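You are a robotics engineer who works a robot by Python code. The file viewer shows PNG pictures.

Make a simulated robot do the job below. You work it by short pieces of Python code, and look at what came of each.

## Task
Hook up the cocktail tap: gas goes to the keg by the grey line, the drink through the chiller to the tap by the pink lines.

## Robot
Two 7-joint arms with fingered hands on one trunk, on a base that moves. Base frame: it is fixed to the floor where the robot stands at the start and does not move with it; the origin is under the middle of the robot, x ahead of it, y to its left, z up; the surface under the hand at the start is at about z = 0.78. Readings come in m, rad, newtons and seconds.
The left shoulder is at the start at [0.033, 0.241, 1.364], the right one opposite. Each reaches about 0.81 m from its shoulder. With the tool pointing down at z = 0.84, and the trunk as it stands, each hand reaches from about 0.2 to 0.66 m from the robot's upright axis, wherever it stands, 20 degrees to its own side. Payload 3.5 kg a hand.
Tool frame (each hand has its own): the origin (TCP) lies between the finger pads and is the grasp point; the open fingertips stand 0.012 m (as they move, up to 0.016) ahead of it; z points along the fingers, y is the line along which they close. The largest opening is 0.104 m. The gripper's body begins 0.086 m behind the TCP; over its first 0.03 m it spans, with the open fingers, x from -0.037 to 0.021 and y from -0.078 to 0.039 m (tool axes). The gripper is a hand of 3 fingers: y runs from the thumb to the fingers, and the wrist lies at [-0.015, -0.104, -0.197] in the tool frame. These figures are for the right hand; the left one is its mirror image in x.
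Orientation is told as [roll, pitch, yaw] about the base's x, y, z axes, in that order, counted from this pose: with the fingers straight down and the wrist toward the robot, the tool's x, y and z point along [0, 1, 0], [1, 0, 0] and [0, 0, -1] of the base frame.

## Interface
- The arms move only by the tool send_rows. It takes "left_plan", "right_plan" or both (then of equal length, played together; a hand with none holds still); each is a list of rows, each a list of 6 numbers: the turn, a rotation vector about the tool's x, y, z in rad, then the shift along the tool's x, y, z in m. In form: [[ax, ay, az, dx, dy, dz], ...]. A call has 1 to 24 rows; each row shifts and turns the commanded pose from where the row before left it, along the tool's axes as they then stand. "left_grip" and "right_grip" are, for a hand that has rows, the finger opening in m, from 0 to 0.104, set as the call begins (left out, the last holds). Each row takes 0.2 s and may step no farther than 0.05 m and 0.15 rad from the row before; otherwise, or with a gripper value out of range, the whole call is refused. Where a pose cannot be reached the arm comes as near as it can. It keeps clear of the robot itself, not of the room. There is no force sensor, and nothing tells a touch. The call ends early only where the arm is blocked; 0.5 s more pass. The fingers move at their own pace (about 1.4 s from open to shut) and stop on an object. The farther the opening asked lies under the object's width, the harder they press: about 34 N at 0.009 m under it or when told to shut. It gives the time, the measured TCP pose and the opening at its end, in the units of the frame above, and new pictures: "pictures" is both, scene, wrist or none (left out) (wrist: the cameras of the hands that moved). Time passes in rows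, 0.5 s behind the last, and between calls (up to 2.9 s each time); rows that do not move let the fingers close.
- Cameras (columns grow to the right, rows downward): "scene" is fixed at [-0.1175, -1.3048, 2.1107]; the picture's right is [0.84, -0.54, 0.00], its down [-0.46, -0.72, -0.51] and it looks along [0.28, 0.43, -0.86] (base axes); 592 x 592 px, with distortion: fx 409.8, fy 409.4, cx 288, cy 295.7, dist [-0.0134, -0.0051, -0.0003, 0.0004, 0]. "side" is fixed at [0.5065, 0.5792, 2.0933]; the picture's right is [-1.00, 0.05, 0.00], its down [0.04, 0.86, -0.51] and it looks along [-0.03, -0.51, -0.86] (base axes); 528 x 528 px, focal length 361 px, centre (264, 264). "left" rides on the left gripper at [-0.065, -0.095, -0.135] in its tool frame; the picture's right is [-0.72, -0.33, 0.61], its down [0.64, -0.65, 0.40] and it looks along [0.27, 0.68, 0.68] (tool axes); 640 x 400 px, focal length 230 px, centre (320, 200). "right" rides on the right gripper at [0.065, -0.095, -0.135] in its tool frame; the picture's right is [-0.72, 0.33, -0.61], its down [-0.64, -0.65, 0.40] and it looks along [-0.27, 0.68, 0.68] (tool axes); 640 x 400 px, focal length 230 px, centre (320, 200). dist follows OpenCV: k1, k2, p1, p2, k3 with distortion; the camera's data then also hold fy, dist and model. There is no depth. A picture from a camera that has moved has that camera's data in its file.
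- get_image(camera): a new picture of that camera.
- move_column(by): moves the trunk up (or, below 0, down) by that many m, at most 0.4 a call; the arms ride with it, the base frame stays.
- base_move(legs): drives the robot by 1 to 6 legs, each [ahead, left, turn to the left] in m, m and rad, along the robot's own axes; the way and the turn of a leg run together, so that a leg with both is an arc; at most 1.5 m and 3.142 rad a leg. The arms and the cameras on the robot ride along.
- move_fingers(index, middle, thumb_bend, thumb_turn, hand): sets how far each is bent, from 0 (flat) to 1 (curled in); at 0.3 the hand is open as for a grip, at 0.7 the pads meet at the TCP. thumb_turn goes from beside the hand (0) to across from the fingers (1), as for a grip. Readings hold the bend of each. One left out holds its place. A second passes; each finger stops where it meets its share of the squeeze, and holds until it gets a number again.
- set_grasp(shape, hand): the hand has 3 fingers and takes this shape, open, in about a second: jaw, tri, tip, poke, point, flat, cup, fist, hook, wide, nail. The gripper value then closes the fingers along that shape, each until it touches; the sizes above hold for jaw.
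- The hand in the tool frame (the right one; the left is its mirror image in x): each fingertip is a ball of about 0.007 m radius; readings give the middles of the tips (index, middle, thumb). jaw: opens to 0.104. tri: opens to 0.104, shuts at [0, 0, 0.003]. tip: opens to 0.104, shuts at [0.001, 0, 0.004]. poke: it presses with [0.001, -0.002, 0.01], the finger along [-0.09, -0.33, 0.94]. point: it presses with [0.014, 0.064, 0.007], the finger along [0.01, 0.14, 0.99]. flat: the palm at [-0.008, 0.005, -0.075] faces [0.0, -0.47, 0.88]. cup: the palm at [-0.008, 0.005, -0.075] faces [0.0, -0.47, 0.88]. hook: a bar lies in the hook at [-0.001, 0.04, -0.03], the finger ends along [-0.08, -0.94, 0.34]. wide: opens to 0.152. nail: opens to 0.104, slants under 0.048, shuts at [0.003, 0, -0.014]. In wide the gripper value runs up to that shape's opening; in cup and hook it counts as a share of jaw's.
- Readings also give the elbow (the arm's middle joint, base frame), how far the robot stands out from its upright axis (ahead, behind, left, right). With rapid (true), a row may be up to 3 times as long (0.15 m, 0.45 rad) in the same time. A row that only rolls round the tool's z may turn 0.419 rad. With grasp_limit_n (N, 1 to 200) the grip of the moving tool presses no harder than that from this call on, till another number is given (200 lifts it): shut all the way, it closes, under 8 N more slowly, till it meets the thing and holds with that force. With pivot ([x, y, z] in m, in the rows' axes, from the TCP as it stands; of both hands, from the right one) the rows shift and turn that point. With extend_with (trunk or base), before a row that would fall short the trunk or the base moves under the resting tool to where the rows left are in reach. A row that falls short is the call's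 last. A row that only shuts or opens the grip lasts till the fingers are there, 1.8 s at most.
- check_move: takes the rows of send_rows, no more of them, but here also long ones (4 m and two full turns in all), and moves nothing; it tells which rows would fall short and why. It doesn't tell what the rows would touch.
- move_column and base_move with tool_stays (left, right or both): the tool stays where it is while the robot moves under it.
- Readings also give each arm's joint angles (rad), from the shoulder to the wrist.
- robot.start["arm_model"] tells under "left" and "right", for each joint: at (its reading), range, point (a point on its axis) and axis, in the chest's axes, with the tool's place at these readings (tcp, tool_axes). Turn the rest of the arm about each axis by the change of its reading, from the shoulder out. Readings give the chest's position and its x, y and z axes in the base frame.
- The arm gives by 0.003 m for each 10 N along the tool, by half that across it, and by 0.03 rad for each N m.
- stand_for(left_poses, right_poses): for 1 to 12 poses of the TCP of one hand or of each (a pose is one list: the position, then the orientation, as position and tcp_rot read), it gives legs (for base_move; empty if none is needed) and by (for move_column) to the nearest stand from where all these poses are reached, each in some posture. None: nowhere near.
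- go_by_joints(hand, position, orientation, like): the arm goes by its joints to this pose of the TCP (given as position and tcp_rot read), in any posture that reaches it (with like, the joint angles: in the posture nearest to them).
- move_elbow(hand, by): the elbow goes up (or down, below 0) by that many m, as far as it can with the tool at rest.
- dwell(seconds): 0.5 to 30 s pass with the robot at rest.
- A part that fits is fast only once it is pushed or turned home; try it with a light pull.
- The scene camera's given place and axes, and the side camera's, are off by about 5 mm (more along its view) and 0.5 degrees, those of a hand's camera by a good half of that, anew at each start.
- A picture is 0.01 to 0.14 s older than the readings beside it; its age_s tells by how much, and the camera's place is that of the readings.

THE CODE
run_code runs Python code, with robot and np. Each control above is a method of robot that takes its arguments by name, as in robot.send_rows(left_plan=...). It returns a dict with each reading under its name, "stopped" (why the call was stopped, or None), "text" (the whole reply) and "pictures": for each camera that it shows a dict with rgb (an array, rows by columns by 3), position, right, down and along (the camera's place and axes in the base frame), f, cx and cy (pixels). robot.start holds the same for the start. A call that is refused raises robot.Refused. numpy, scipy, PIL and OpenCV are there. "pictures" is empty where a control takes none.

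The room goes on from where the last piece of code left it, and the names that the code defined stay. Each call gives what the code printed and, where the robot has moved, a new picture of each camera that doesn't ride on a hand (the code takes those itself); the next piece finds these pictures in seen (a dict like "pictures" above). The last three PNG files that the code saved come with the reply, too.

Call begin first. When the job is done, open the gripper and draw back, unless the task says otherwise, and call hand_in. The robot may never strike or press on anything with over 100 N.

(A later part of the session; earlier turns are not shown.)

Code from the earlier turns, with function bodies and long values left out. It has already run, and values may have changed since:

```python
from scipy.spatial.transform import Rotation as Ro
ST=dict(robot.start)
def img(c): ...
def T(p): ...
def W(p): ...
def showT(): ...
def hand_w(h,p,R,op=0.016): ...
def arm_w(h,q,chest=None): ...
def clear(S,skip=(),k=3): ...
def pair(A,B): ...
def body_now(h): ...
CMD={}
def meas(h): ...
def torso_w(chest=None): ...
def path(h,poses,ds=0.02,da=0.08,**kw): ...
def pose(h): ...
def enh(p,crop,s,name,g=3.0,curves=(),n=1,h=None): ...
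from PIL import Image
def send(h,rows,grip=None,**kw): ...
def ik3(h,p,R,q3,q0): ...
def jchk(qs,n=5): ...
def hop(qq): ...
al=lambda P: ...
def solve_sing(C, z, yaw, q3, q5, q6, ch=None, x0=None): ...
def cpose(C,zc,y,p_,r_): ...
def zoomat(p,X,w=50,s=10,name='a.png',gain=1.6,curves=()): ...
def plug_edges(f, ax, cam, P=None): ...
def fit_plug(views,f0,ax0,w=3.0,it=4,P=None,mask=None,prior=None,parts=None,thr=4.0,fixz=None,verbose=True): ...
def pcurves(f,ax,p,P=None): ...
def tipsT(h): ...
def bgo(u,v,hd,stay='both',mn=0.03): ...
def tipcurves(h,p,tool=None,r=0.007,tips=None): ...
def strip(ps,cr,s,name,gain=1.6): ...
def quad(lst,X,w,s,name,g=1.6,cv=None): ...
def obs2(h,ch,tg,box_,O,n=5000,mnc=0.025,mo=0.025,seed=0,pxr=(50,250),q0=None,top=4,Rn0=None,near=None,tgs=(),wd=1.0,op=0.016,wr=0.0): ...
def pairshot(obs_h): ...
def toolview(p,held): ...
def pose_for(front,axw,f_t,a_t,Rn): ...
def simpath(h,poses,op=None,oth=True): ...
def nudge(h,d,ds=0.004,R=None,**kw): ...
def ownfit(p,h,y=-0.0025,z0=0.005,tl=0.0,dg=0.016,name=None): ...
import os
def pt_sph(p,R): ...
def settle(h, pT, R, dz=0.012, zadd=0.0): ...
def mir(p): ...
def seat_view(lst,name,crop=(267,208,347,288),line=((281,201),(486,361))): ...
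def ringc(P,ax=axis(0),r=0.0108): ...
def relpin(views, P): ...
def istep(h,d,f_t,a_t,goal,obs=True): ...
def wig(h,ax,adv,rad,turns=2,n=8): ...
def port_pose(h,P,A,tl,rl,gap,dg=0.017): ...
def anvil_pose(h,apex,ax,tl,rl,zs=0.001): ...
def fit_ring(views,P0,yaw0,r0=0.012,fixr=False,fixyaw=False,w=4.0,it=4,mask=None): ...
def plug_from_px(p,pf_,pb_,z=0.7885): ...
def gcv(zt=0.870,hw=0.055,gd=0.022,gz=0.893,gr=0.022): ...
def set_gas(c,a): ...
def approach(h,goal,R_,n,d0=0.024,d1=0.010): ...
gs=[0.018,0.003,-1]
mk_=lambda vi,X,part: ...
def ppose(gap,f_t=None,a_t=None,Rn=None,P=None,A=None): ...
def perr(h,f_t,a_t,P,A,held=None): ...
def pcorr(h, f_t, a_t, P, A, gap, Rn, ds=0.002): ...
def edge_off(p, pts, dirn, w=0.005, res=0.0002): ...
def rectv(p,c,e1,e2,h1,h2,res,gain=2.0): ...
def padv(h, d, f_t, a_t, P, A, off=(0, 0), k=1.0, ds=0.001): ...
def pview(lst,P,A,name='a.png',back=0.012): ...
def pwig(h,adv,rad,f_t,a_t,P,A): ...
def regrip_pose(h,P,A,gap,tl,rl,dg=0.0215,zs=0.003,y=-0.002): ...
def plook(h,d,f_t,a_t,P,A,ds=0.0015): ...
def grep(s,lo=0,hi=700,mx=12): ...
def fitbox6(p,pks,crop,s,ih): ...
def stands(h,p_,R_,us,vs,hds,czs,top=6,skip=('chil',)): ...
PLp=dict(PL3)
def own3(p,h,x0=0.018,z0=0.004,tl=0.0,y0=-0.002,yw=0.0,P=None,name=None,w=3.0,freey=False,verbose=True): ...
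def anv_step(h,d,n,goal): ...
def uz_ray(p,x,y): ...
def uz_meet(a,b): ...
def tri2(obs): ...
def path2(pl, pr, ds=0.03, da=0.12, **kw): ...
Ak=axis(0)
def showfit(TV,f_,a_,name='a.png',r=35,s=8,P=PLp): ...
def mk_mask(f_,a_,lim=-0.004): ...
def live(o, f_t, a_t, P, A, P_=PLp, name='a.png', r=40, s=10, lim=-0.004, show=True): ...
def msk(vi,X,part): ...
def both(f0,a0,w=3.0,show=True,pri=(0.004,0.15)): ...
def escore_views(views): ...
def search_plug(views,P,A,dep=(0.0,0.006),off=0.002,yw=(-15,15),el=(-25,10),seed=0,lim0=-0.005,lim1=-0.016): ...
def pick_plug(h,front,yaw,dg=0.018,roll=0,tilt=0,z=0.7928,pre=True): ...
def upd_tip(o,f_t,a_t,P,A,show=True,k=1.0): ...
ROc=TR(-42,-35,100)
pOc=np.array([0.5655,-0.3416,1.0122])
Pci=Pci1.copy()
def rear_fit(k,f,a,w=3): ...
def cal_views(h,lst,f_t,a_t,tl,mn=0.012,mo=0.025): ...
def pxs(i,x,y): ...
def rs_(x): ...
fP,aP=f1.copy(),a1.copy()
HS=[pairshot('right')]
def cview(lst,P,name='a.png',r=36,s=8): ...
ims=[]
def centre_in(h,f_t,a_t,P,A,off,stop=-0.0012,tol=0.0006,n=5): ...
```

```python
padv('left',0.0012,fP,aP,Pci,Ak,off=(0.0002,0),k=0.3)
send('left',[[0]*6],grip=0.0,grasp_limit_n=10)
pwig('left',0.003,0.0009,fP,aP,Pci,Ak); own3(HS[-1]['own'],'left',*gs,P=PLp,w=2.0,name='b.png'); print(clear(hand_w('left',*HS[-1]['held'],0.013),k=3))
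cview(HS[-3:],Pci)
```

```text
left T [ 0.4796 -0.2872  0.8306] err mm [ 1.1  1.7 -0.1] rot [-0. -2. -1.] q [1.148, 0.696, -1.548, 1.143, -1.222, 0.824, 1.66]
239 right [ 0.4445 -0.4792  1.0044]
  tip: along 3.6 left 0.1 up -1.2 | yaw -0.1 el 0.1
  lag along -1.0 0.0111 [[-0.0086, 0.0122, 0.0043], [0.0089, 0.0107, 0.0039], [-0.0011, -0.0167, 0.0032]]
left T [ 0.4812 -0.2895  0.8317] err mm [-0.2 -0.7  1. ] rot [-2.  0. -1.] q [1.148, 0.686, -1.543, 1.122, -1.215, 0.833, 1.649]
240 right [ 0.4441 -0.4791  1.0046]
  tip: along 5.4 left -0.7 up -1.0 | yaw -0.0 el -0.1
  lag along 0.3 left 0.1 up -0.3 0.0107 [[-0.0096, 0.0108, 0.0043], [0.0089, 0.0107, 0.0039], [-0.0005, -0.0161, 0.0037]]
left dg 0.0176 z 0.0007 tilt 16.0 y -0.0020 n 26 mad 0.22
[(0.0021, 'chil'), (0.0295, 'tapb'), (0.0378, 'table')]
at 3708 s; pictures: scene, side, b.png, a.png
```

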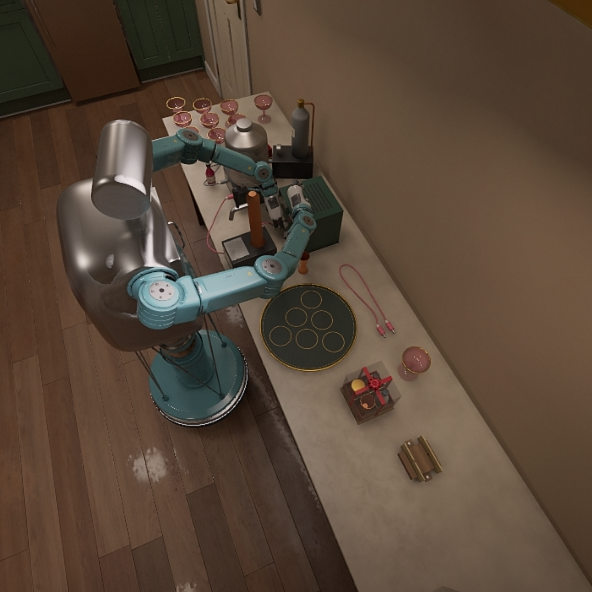

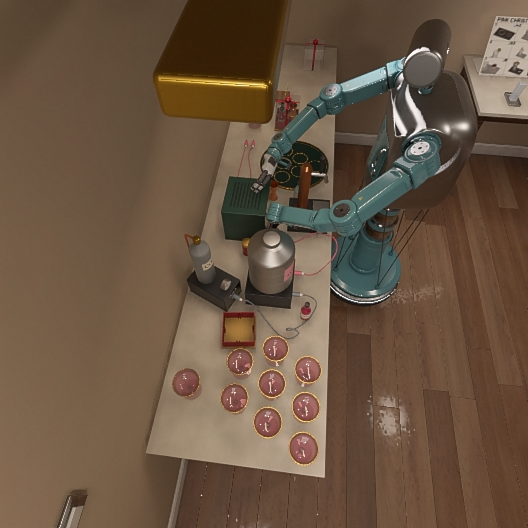

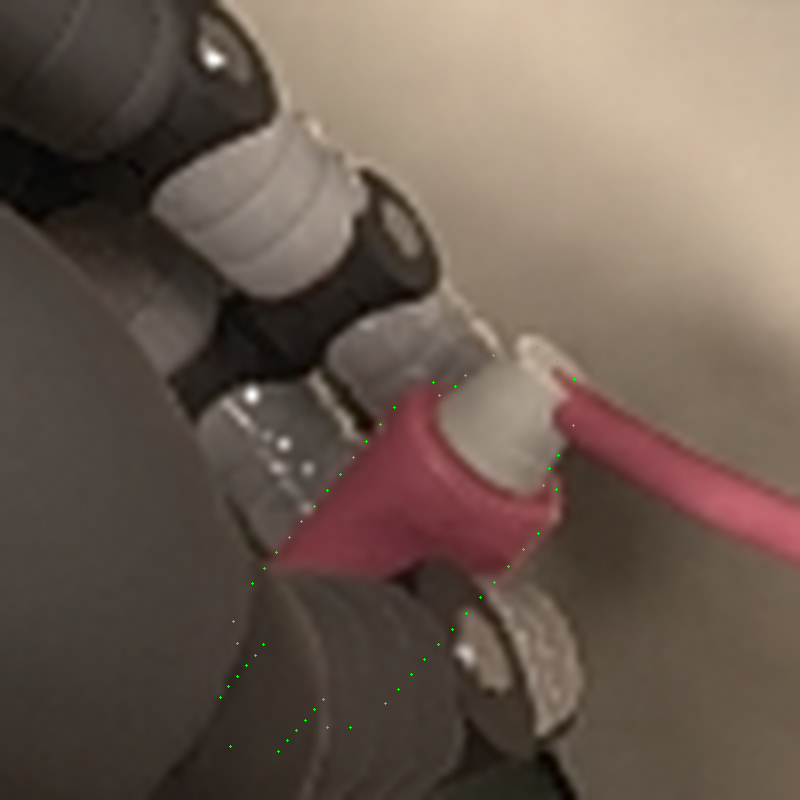

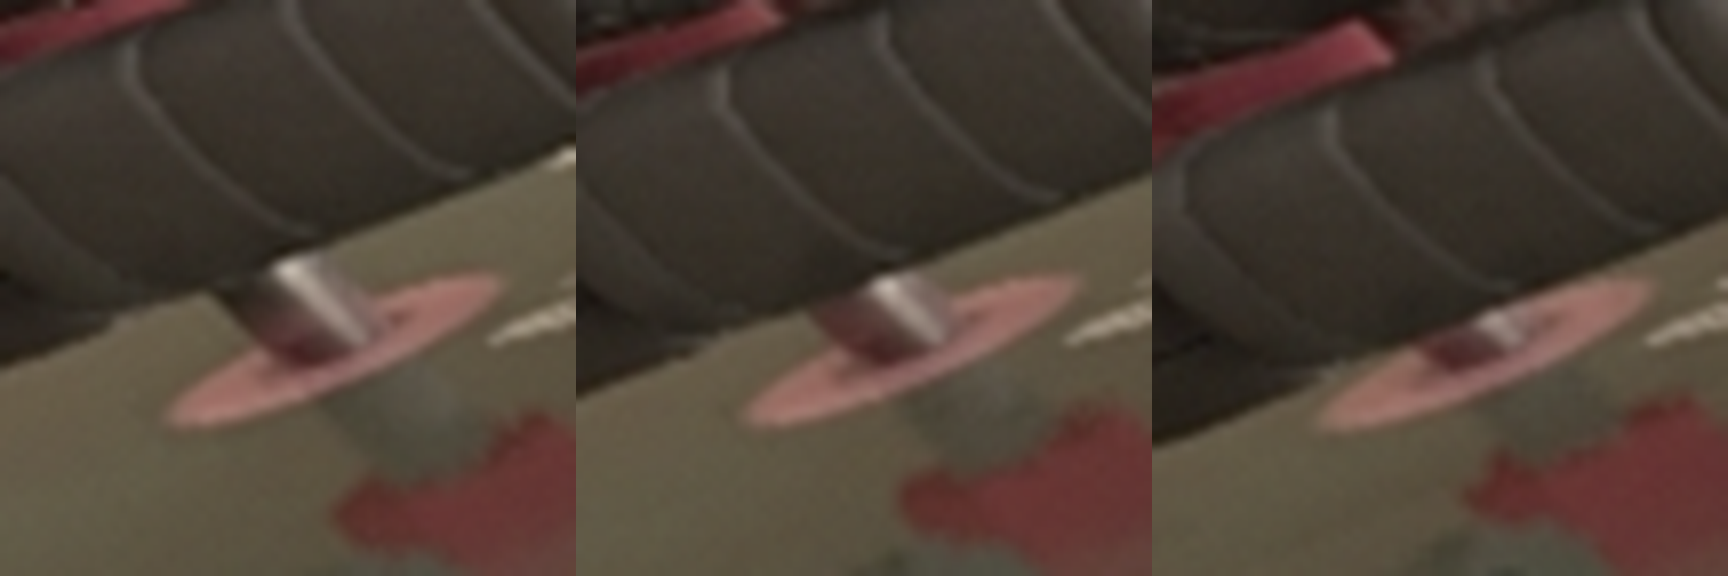

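```python
def lean(h,deg,c_t,A,d=(0,0,0),**kw):
    # lean the hand back by deg about the point c_t (tool frame)
    m=np.array([-A[1],A[0],0]); Rd=Ro.from_rotvec(W(-m)*np.radians(deg)).as_matrix(); p0,R0_=CMD[h][0],CMD[h][1]
    c=p0+R0_@c_t; p1=c+Rd@(p0-c)
    return path(h,[(T(p1)+np.array(d),Rd@R0_)],ds=0.002,da=0.025,**kw)
cP=fP-0.018*aP
z_before=T(CMD['left'][1]@[0,0,1.])
lean('left',3.5,cP,Ak,d=(0.001,0.0005,0.0007),grip=0.0,grasp_limit_n=14); print(z_before,T(CMD['left'][1]@[0,0,1.]))
tl=np.radians(13); aP=np.array([np.cos(tl),0,np.sin(tl)]); fP=cP+0.0178*aP
pwig('left',0.003,0.001,fP,aP,Pci,Ak); own3(HS[-1]['own'],'left',*gs,P=PLp,w=2.0,name='b.png'); print(clear(hand_w('left',*HS[-1]['held'],0.013),k=3))
cview(HS[-3:],Pci)
```

```text
left T [ 0.4818 -0.2876  0.8319] err mm [-0.5  0.7  0.5] rot [-3.  1. -0.] q [1.152, 0.723, -1.58, 1.19, -1.222, 0.744, 1.651]
[ 0.1647  0.0863 -0.9826] [ 0.2243  0.0863 -0.9707]
left T [ 0.4823 -0.2881  0.831 ] err mm [-3.   0.2 -0.4] rot [-4.  3.  0.] q [1.148, 0.716, -1.576, 1.175, -1.216, 0.749, 1.641]
241 right [ 0.4441 -0.4791  1.0047]
  tip: along 8.0 left -0.2 up -1.4 | yaw 0.1 el -0.2
  lag along 1.5 left 0.1 up 0.8 0.0104 [[-0.0079, 0.0113, 0.0037], [0.0089, 0.0107, 0.0039], [-0.0009, -0.0162, 0.0025]]
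left dg 0.0172 z -0.0001 tilt 16.8 y -0.0020 n 25 mad 0.21
[(0.0031, 'chil'), (0.0287, 'tapb'), (0.0371, 'table')]
at 3714 s; pictures: scene, side, b.png, a.png
```

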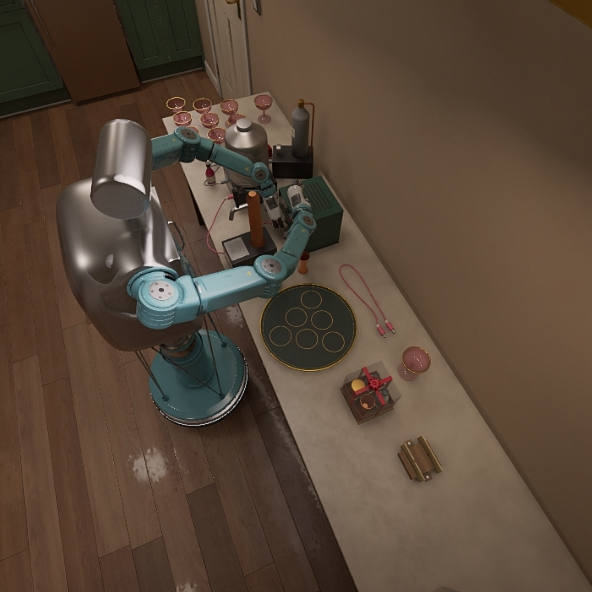

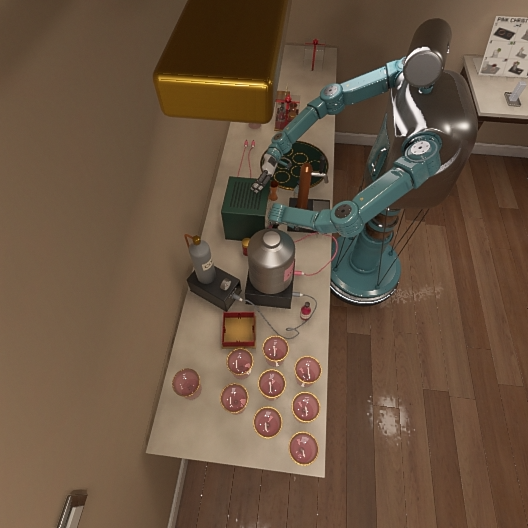

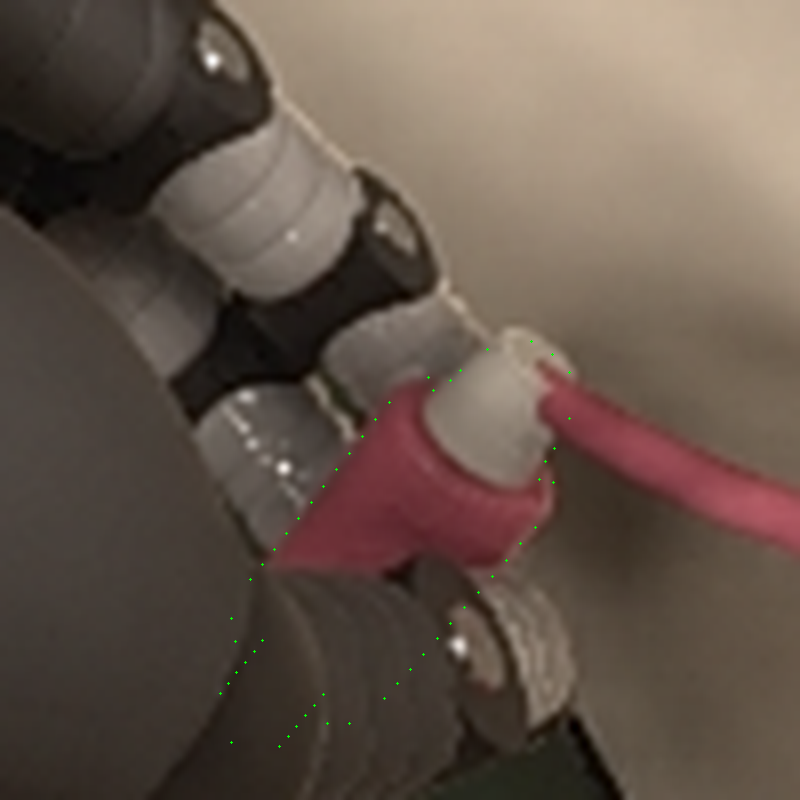

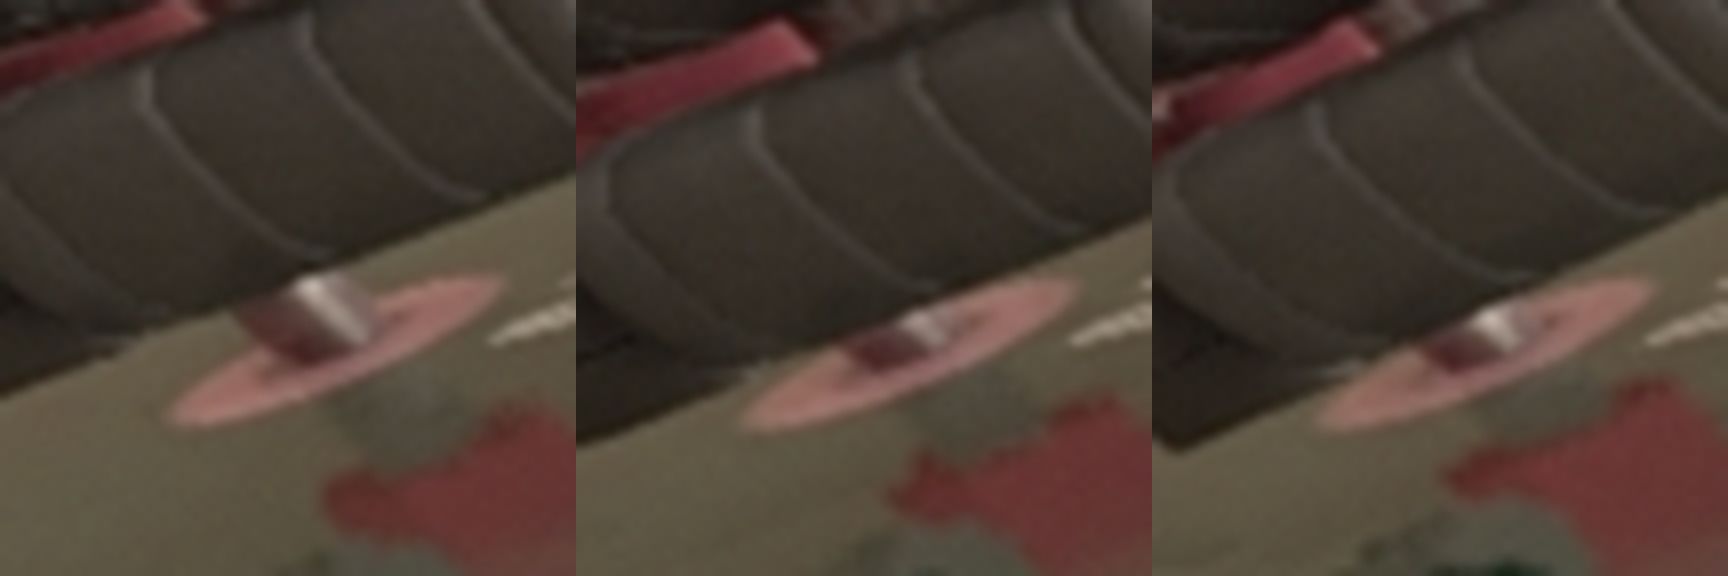

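```python
send('left',[[0]*6],grip=0.0,grasp_limit_n=16)
pwig('left',0.003,0.0013,fP,aP,Pci,Ak); own3(HS[-1]['own'],'left',*gs,P=PLp,w=2.0,name='b.png'); print(clear(hand_w('left',*HS[-1]['held'],0.013),k=3))
cview(HS[-3:],Pci)
```

```text
left T [ 0.4879 -0.2872  0.8302] err mm [-0.4  1.1 -1.2] rot [-4.  3. -2.] q [1.15, 0.705, -1.569, 1.152, -1.21, 0.759, 1.627]
242 right [ 0.4441 -0.479   1.0046]
  tip: along 11.4 left 1.0 up -1.6 | yaw 0.1 el -0.2
  lag along 1.1 left -1.1 up 0.9 0.0101 [[-0.0075, 0.0098, 0.0035], [0.007, 0.0111, 0.0044], [-0.0021, -0.0162, 0.0034]]
left dg 0.0166 z 0.0003 tilt 13.9 y -0.0020 n 27 mad 0.16
[(-0.0003, 'chil'), (0.0319, 'tapb'), (0.037, 'table')]
at 3718 s; pictures: scene, side, b.png, a.png
```

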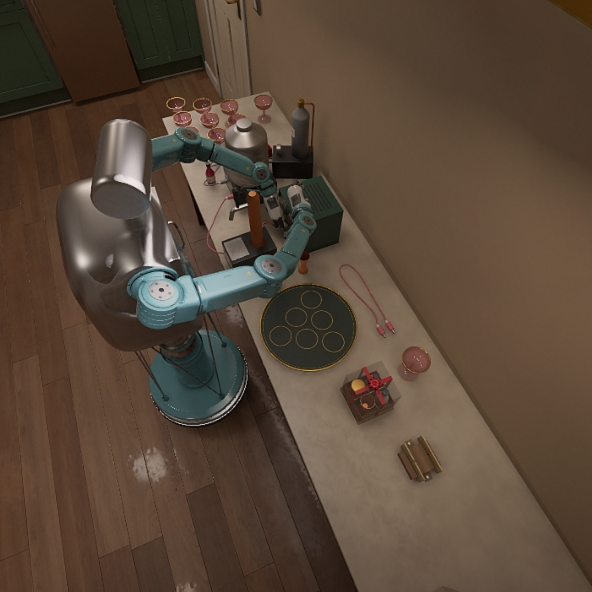

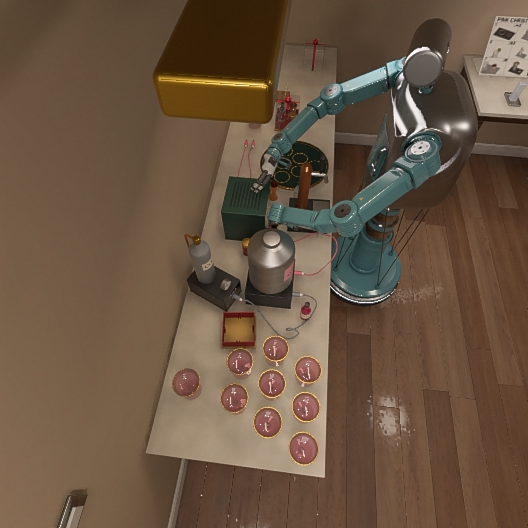

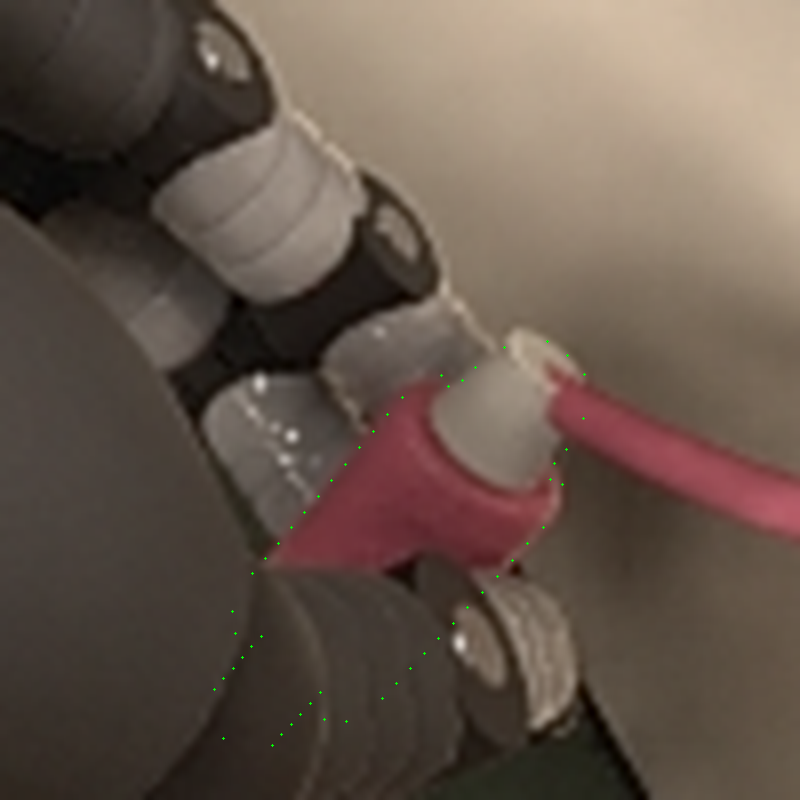

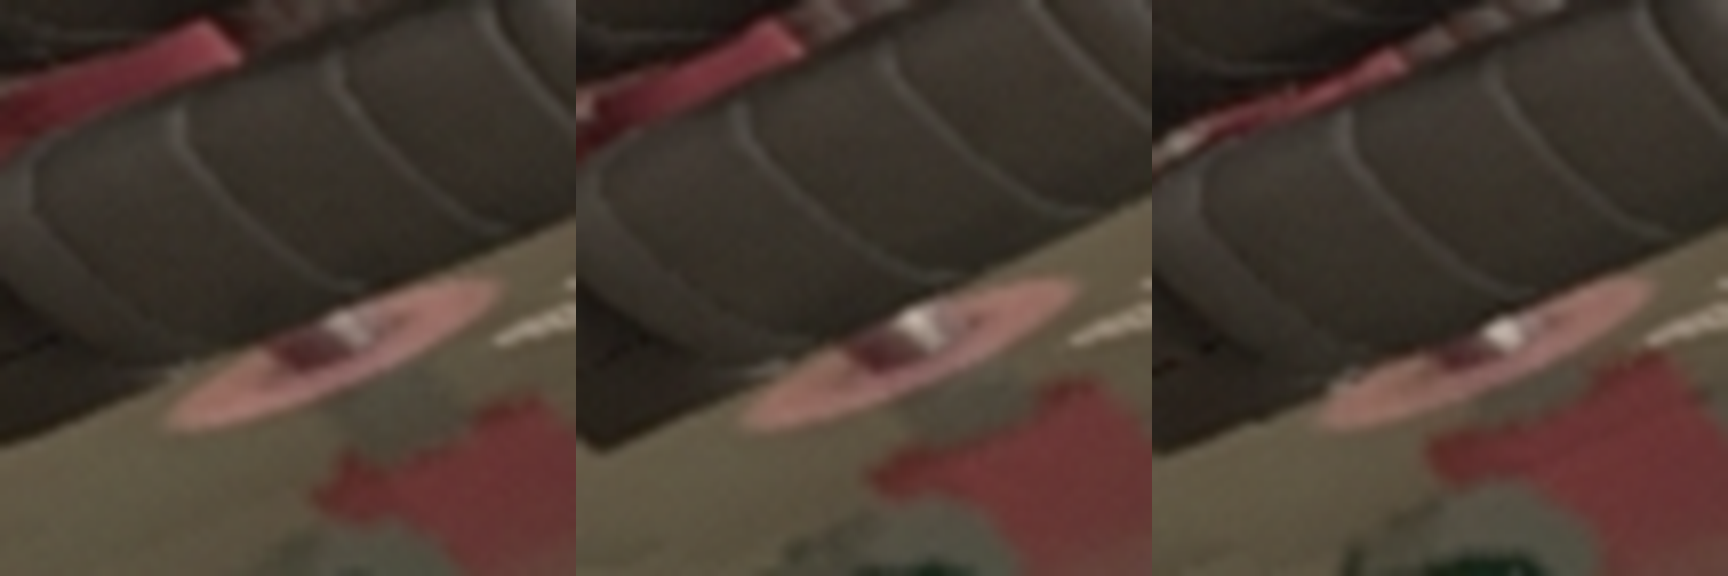

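```python
nudge('left',[-0.0018,-0.0005,0.0005],ds=0.002)
send('left',[[0]*6]*2,grip=0.030)
pO2=pOc+[0.035,-0.012,0.004]
E,c,po=simpath('right',[(pO2,ROc)],op=0.034); assert E<0.002 and c>0.012 and po>0.03
path('right',[(pO2,ROc)],ds=0.015)
HS.append(pairshot('right'))
f2,a2=search_plug([HS[-1],HS[-1]['own']],Pci,Ak,dep=(0.006,0.013),off=0.0012,yw=(-6,6),el=(-6,8)); showfit([HS[-1],HS[-1]['own']],f2,a2,r=45)
```

```text
left T [ 0.4876 -0.2871  0.8304] err mm [ 1.1  1.7 -1.5] rot [-3. -1. -3.] q [1.15, 0.709, -1.571, 1.162, -1.215, 0.754, 1.632]
sim right ikerr 0.0002 [(0.0198, 'h:chil'), (0.079, 'a:chil'), (0.0915, 'h:tower'), (0.1073, 'h:sbottle')] other 0.088 q [ 1.3  -0.21 -1.7   0.34  0.18  0.6   0.6 ]
right T [ 0.6004 -0.3544  1.0152] err mm [-0.1 -0.8 -1. ] rot [2. 3. 4.] q [1.304, -0.211, -1.705, 0.342, 0.182, 0.606, 0.6]
243 right [ 0.4801 -0.4915  1.0086]
depth 9.6 left 1.1 up -1.0 yaw 1.0 el -1.5 score 35.5
at 3722 s; pictures: scene, side, a.png
```

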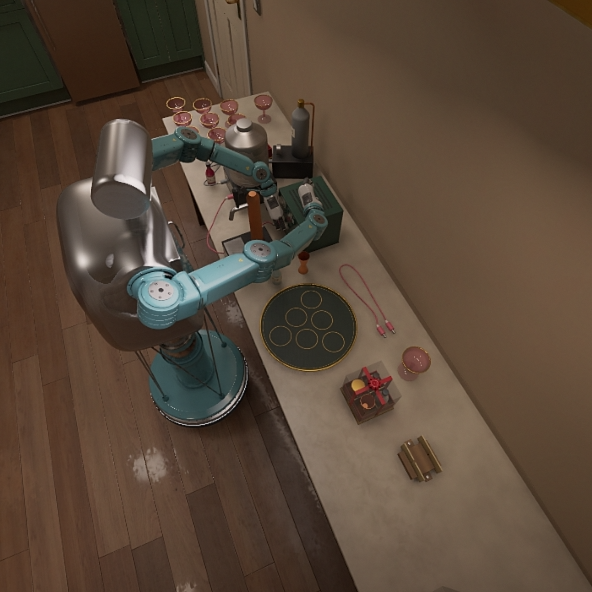

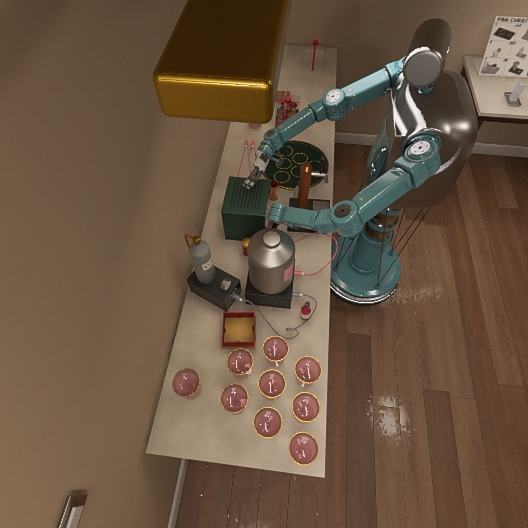

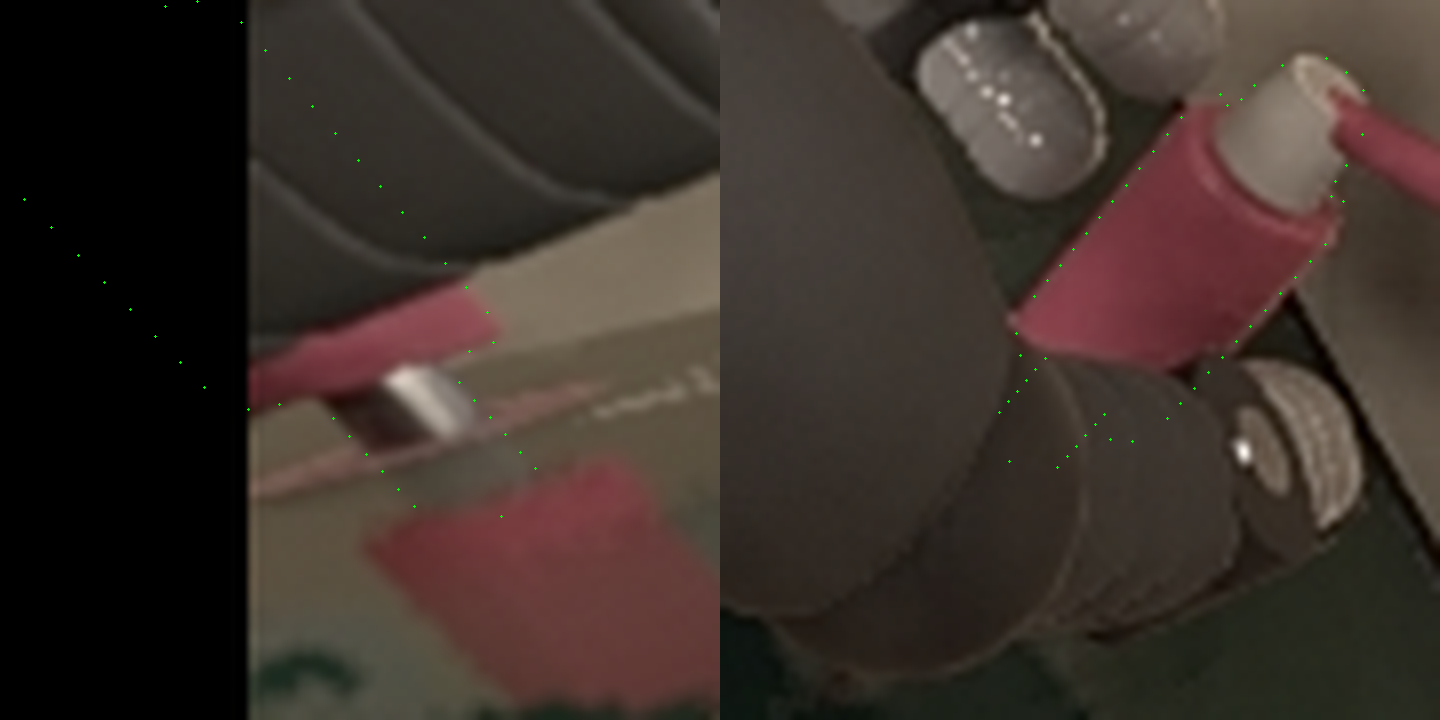

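```python
def regrip(h,P,A,gap,tl,rl,dg=0.021,zs=0.0025,y=-0.002,N=24):
    pr_,Rr_=regrip_pose(h,P,A,gap,tl,rl,dg=dg,zs=zs,y=y); print(clear(hand_w(h,W(pr_+gap*A),Rr_,0.013),k=2))
    t,Rm=meas(h); path(h,[(T(CMD[h][0])+pr_-T(t)-0.002*A,Rr_@Rm.T@CMD[h][1])],ds=0.002,da=0.04)
    for i in range(3):
        t,Rm=meas(h); e=T(t)-pr_; print('off',(e*1000).round(1))
        if np.abs(e).max()<0.0009: break
        nudge(h,-0.8*e,ds=0.002)
    t,Rm=meas(h); f_t=Rm.T@(W(P-gap*A)-t); a_t=Rm.T@W(A); print('free lag',((T(CMD[h][0])-T(t))*1000).round(1),'dg %.4f'%(f_t@a_t))
    send(h,[[0]*6]*6,grip=0.0,grasp_limit_n=6); send(h,[[0]*6]*2,grip=0.0,grasp_limit_n=N); print(ST[h+'_opening'],ST[h+'_fingertips'])
    return f_t,a_t
fP,aP=regrip('left',Pci,Ak,0.0053,16,-5,dg=0.021,zs=0.0025,y=-0.003)
pwig('left',0.005,0.0015,fP,aP,Pci,Ak); gs[:]=[0.021,0.001,16]; own3(HS[-1]['own'],'left',*gs,P=PLp,w=2.0,name='b.png')
strip(HS[-2:],(0,190,80,250),8,'a.png')
```

```text
[(-0.0003, 'chil'), (0.0287, 'tapb')]
left T [ 0.4791 -0.2887  0.8312] err mm [ 0.2  0.8 -0.1] rot [-1. -1. -3.] q [1.143, 0.759, -1.59, 1.262, -1.267, 0.674, 1.667]
off [-2.9 -0.3 -0.8]
left T [ 0.4818 -0.2892  0.8313] err mm [ 0.6  0.1 -0.6] rot [-2. -1. -5.] q [1.143, 0.75, -1.585, 1.246, -1.26, 0.681, 1.655]
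off [ 0.5 -1.1 -0.8]
left T [ 0.4818 -0.2879  0.8332] err mm [0.9 0.5 0.6] rot [-2. -1. -3.] q [1.143, 0.752, -1.583, 1.246, -1.26, 0.684, 1.655]
off [-0.1  0.1  0.4]
free lag [-1.  -0.3  0. ] dg 0.0218
0.0103 [[-0.0098, 0.0094, 0.0041], [0.0094, 0.0105, 0.0039], [0.0005, -0.017, 0.0031]]
left T [ 0.4845 -0.2888  0.8334] err mm [-1.4 -0.3  0.8] rot [-3.  4. -3.] q [1.143, 0.744, -1.58, 1.232, -1.253, 0.695, 1.648]
244 right [ 0.4798 -0.4916  1.0088]
  tip: along 11.3 left -0.5 up 0.2 | yaw -0.1 el -0.2
  lag along 2.2 left 0.1 up -0.3 0.0084 [[-0.0104, 0.0092, 0.0038], [0.0106, 0.0097, 0.0024], [-0.0015, -0.017, 0.0028]]
left dg 0.0222 z 0.0032 tilt 24.2 y -0.0020 n 20 mad 0.38
at 3731 s; pictures: scene, side, b.png, a.png
```

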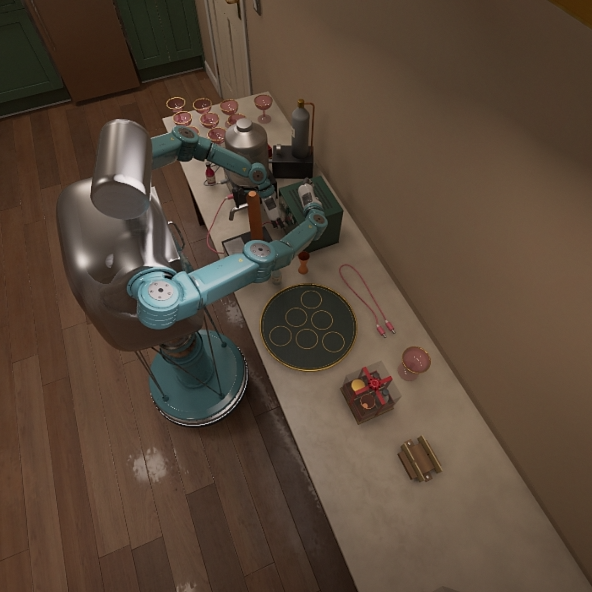

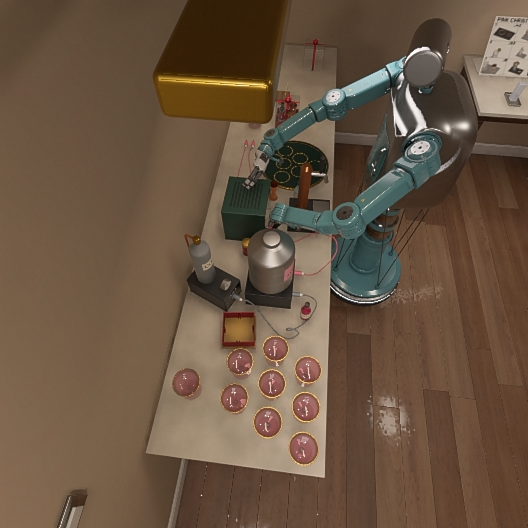

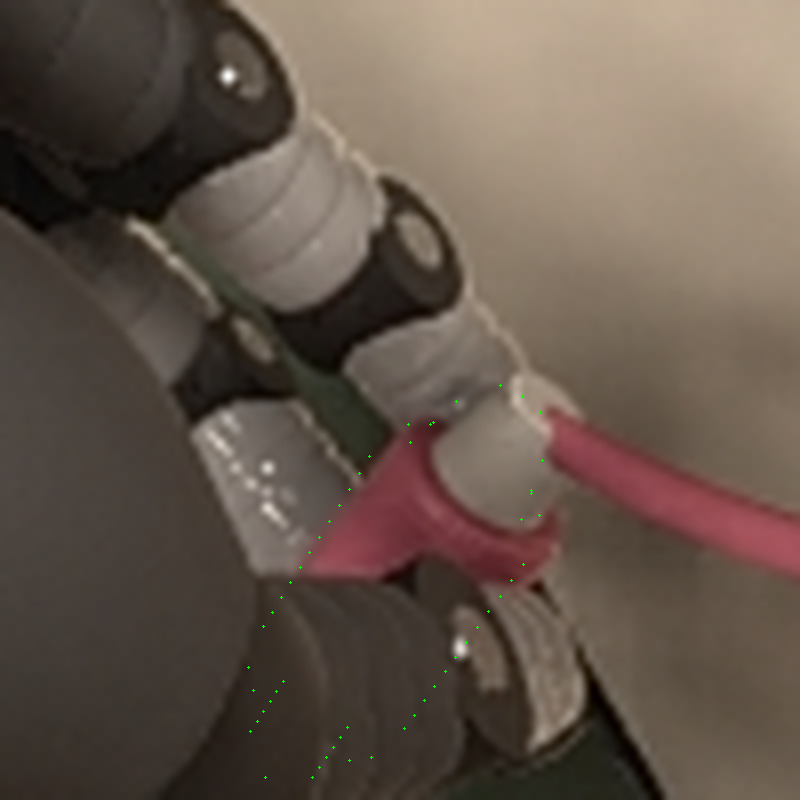

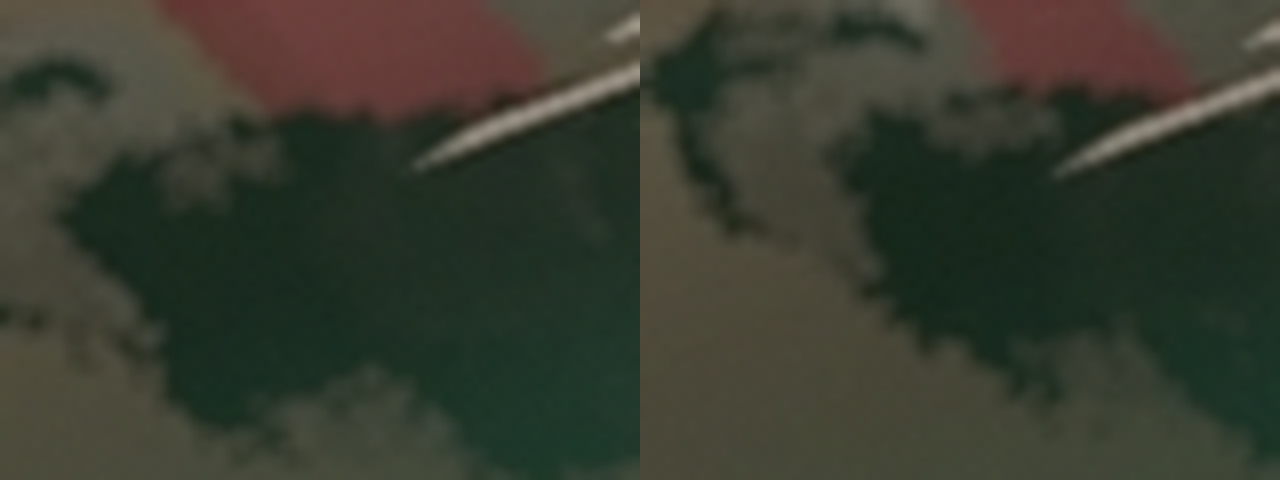

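```python
pwig('left',0.004,0.0015,fP,aP,Pci,Ak); own3(HS[-1]['own'],'left',0.020,0.002,16,P=PLp,w=2.0,name='b.png')
cview(HS[-3:],Pci+[0,0,0.004])
```

```text
left T [ 0.4839 -0.2868  0.8303] err mm [-6.   1.6 -2.3] rot [-1.  7. -6.] q [1.14, 0.735, -1.574, 1.21, -1.244, 0.705, 1.634]
245 right [ 0.4792 -0.4907  1.0097]
  tip: along 12.2 left 0.1 up -2.6 | yaw -0.1 el -0.6
  lag along 5.3 left -0.5 up 2.3 0.0075 [[-0.0071, 0.0078, 0.0042], [0.0085, 0.0098, 0.0041], [0.0024, -0.0172, 0.003]]
left dg 0.0183 z 0.0020 tilt 14.1 y -0.0020 n 18 mad 0.12
at 3736 s; pictures: scene, side, b.png, a.png
```

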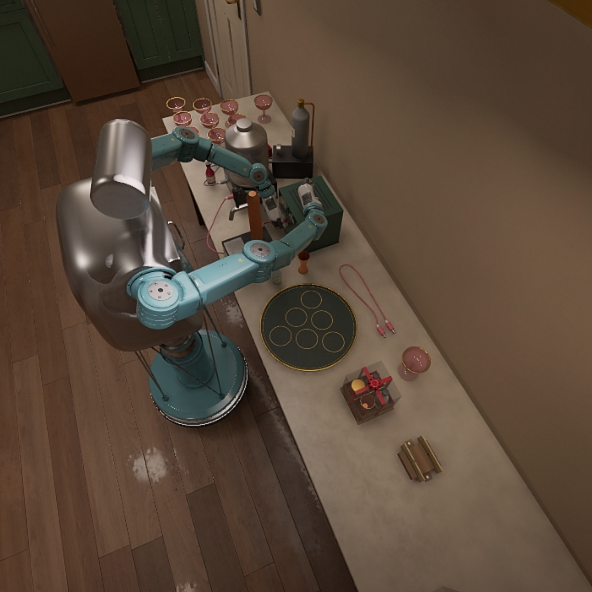

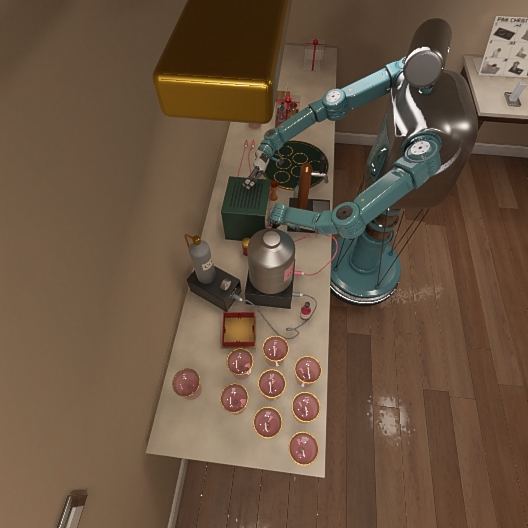

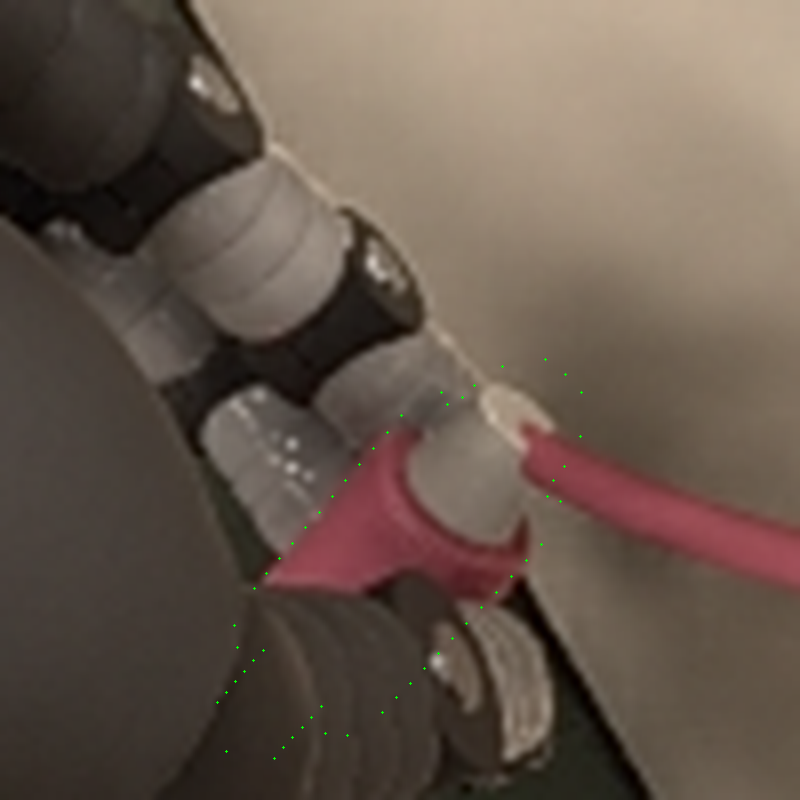

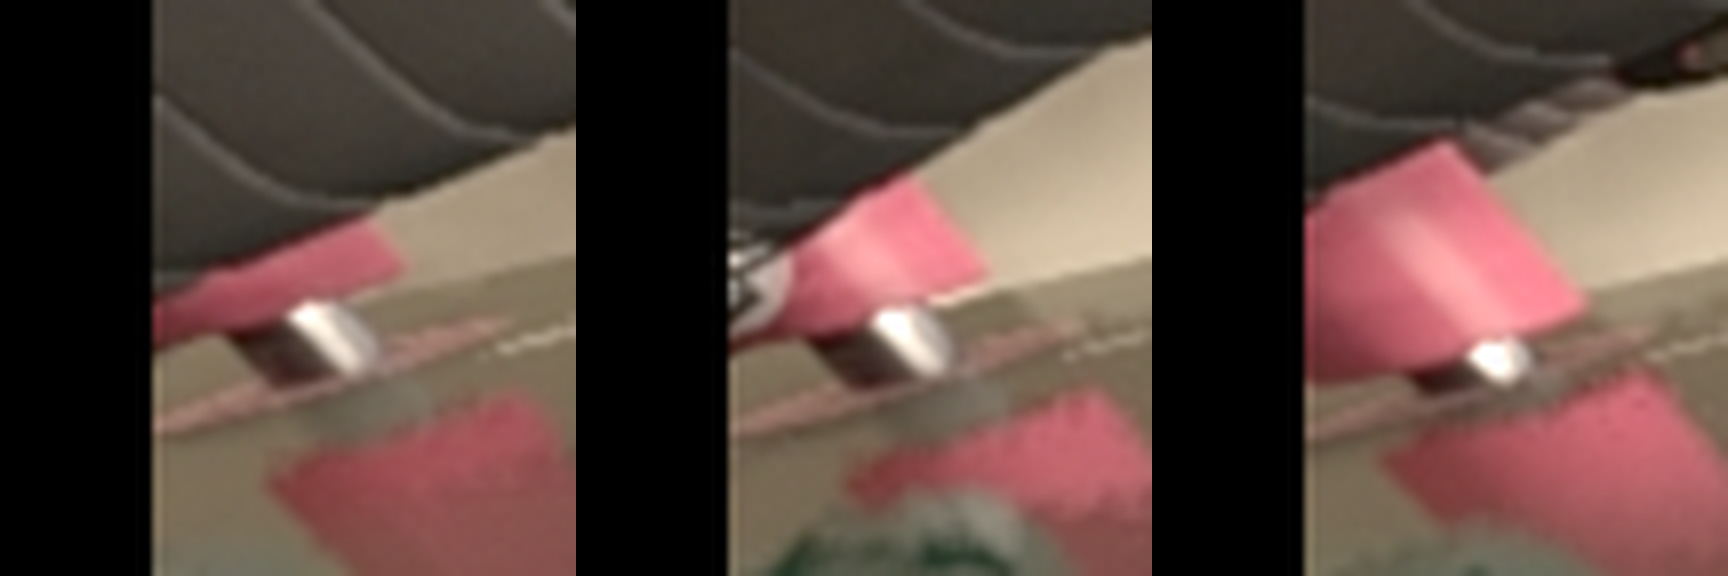

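```python
ch=(np.array(ST['chest position']),np.array(ST['chest axes']).T)
print('left hand',clear(hand_w('left',*pose('left'),0.01),k=4)); print('left arm',clear(arm_w('left',ST['left_joint angles']),k=4))
print('right hand',clear(hand_w('right',*pose('right'),0.03),k=3),'arm',clear(arm_w('right',ST['right_joint angles']),k=3)); print('torso',clear(torso_w(),k=3),pair(body_now('left'),body_now('right')))
showT(); print(ST['chest axes'])
for o in HS[-3:]: print(T(o['held'][0]),T(o['own']['position']))
zoomat(img('side'),(0.42,-0.2,1.0),70,6,'a.png'); zoomat(img('scene'),(0.42,-0.2,1.0),70,6,'b.png'); enh(HS[-1],(0,0,640,400),2,'c.png',g=1.5)
```

```text
left hand [(0.0033, 'chil'), (0.0251, 'tapb'), (0.0365, 'table'), (0.0474, 'keg')]
left arm [(0.0065, 'chil'), (0.0349, 'keg'), (0.0679, 'kegn'), (0.0989, 'jar')]
right hand [(0.0236, 'chil'), (0.1087, 'tower'), (0.1128, 'jigger')] arm [(0.0841, 'chil'), (0.1323, 'tower'), (0.158, 'spout')]
torso [(0.1404, 'spout'), (0.1417, 'tapb'), (0.1699, 'table')] 0.11127253799508813
left T [ 0.4837 -0.2873  0.8301] rpy [ 15.5   5.1 -90.4] open 0.0075 q [1.14, 0.733, -1.574, 1.21, -1.246, 0.705, 1.635] elb [ 0.2204 -0.1002  1.161 ]
right T [ 0.6008 -0.3539  1.0169] rpy [-41.9 -35.  100.2] open 0.0346 q [1.304, -0.209, -1.705, 0.346, 0.182, 0.602, 0.599] elb [ 0.2798 -0.6701  1.1775]
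base (array([-0.0409, -0.5148]), 0.0020000000000000018) chest [-0.013  -0.5203  1.2793] t 3735.8
[[0.9833, -0.1659, -0.075], [0.1663, 0.9861, -0.0001], [0.074, -0.0124, 0.9972]]
[ 0.4875 -0.2875  0.8328] [ 0.3951 -0.2027  0.9594]
[ 0.4837 -0.2885  0.8329] [ 0.3857 -0.2034  0.9554]
[ 0.4846 -0.2879  0.8303] [ 0.3883 -0.2037  0.9543]
a.png (215, 149, 355, 289) 6
b.png (180, 115, 320, 255) 6
at 3736 s; pictures: a.png, b.png, c.png
```

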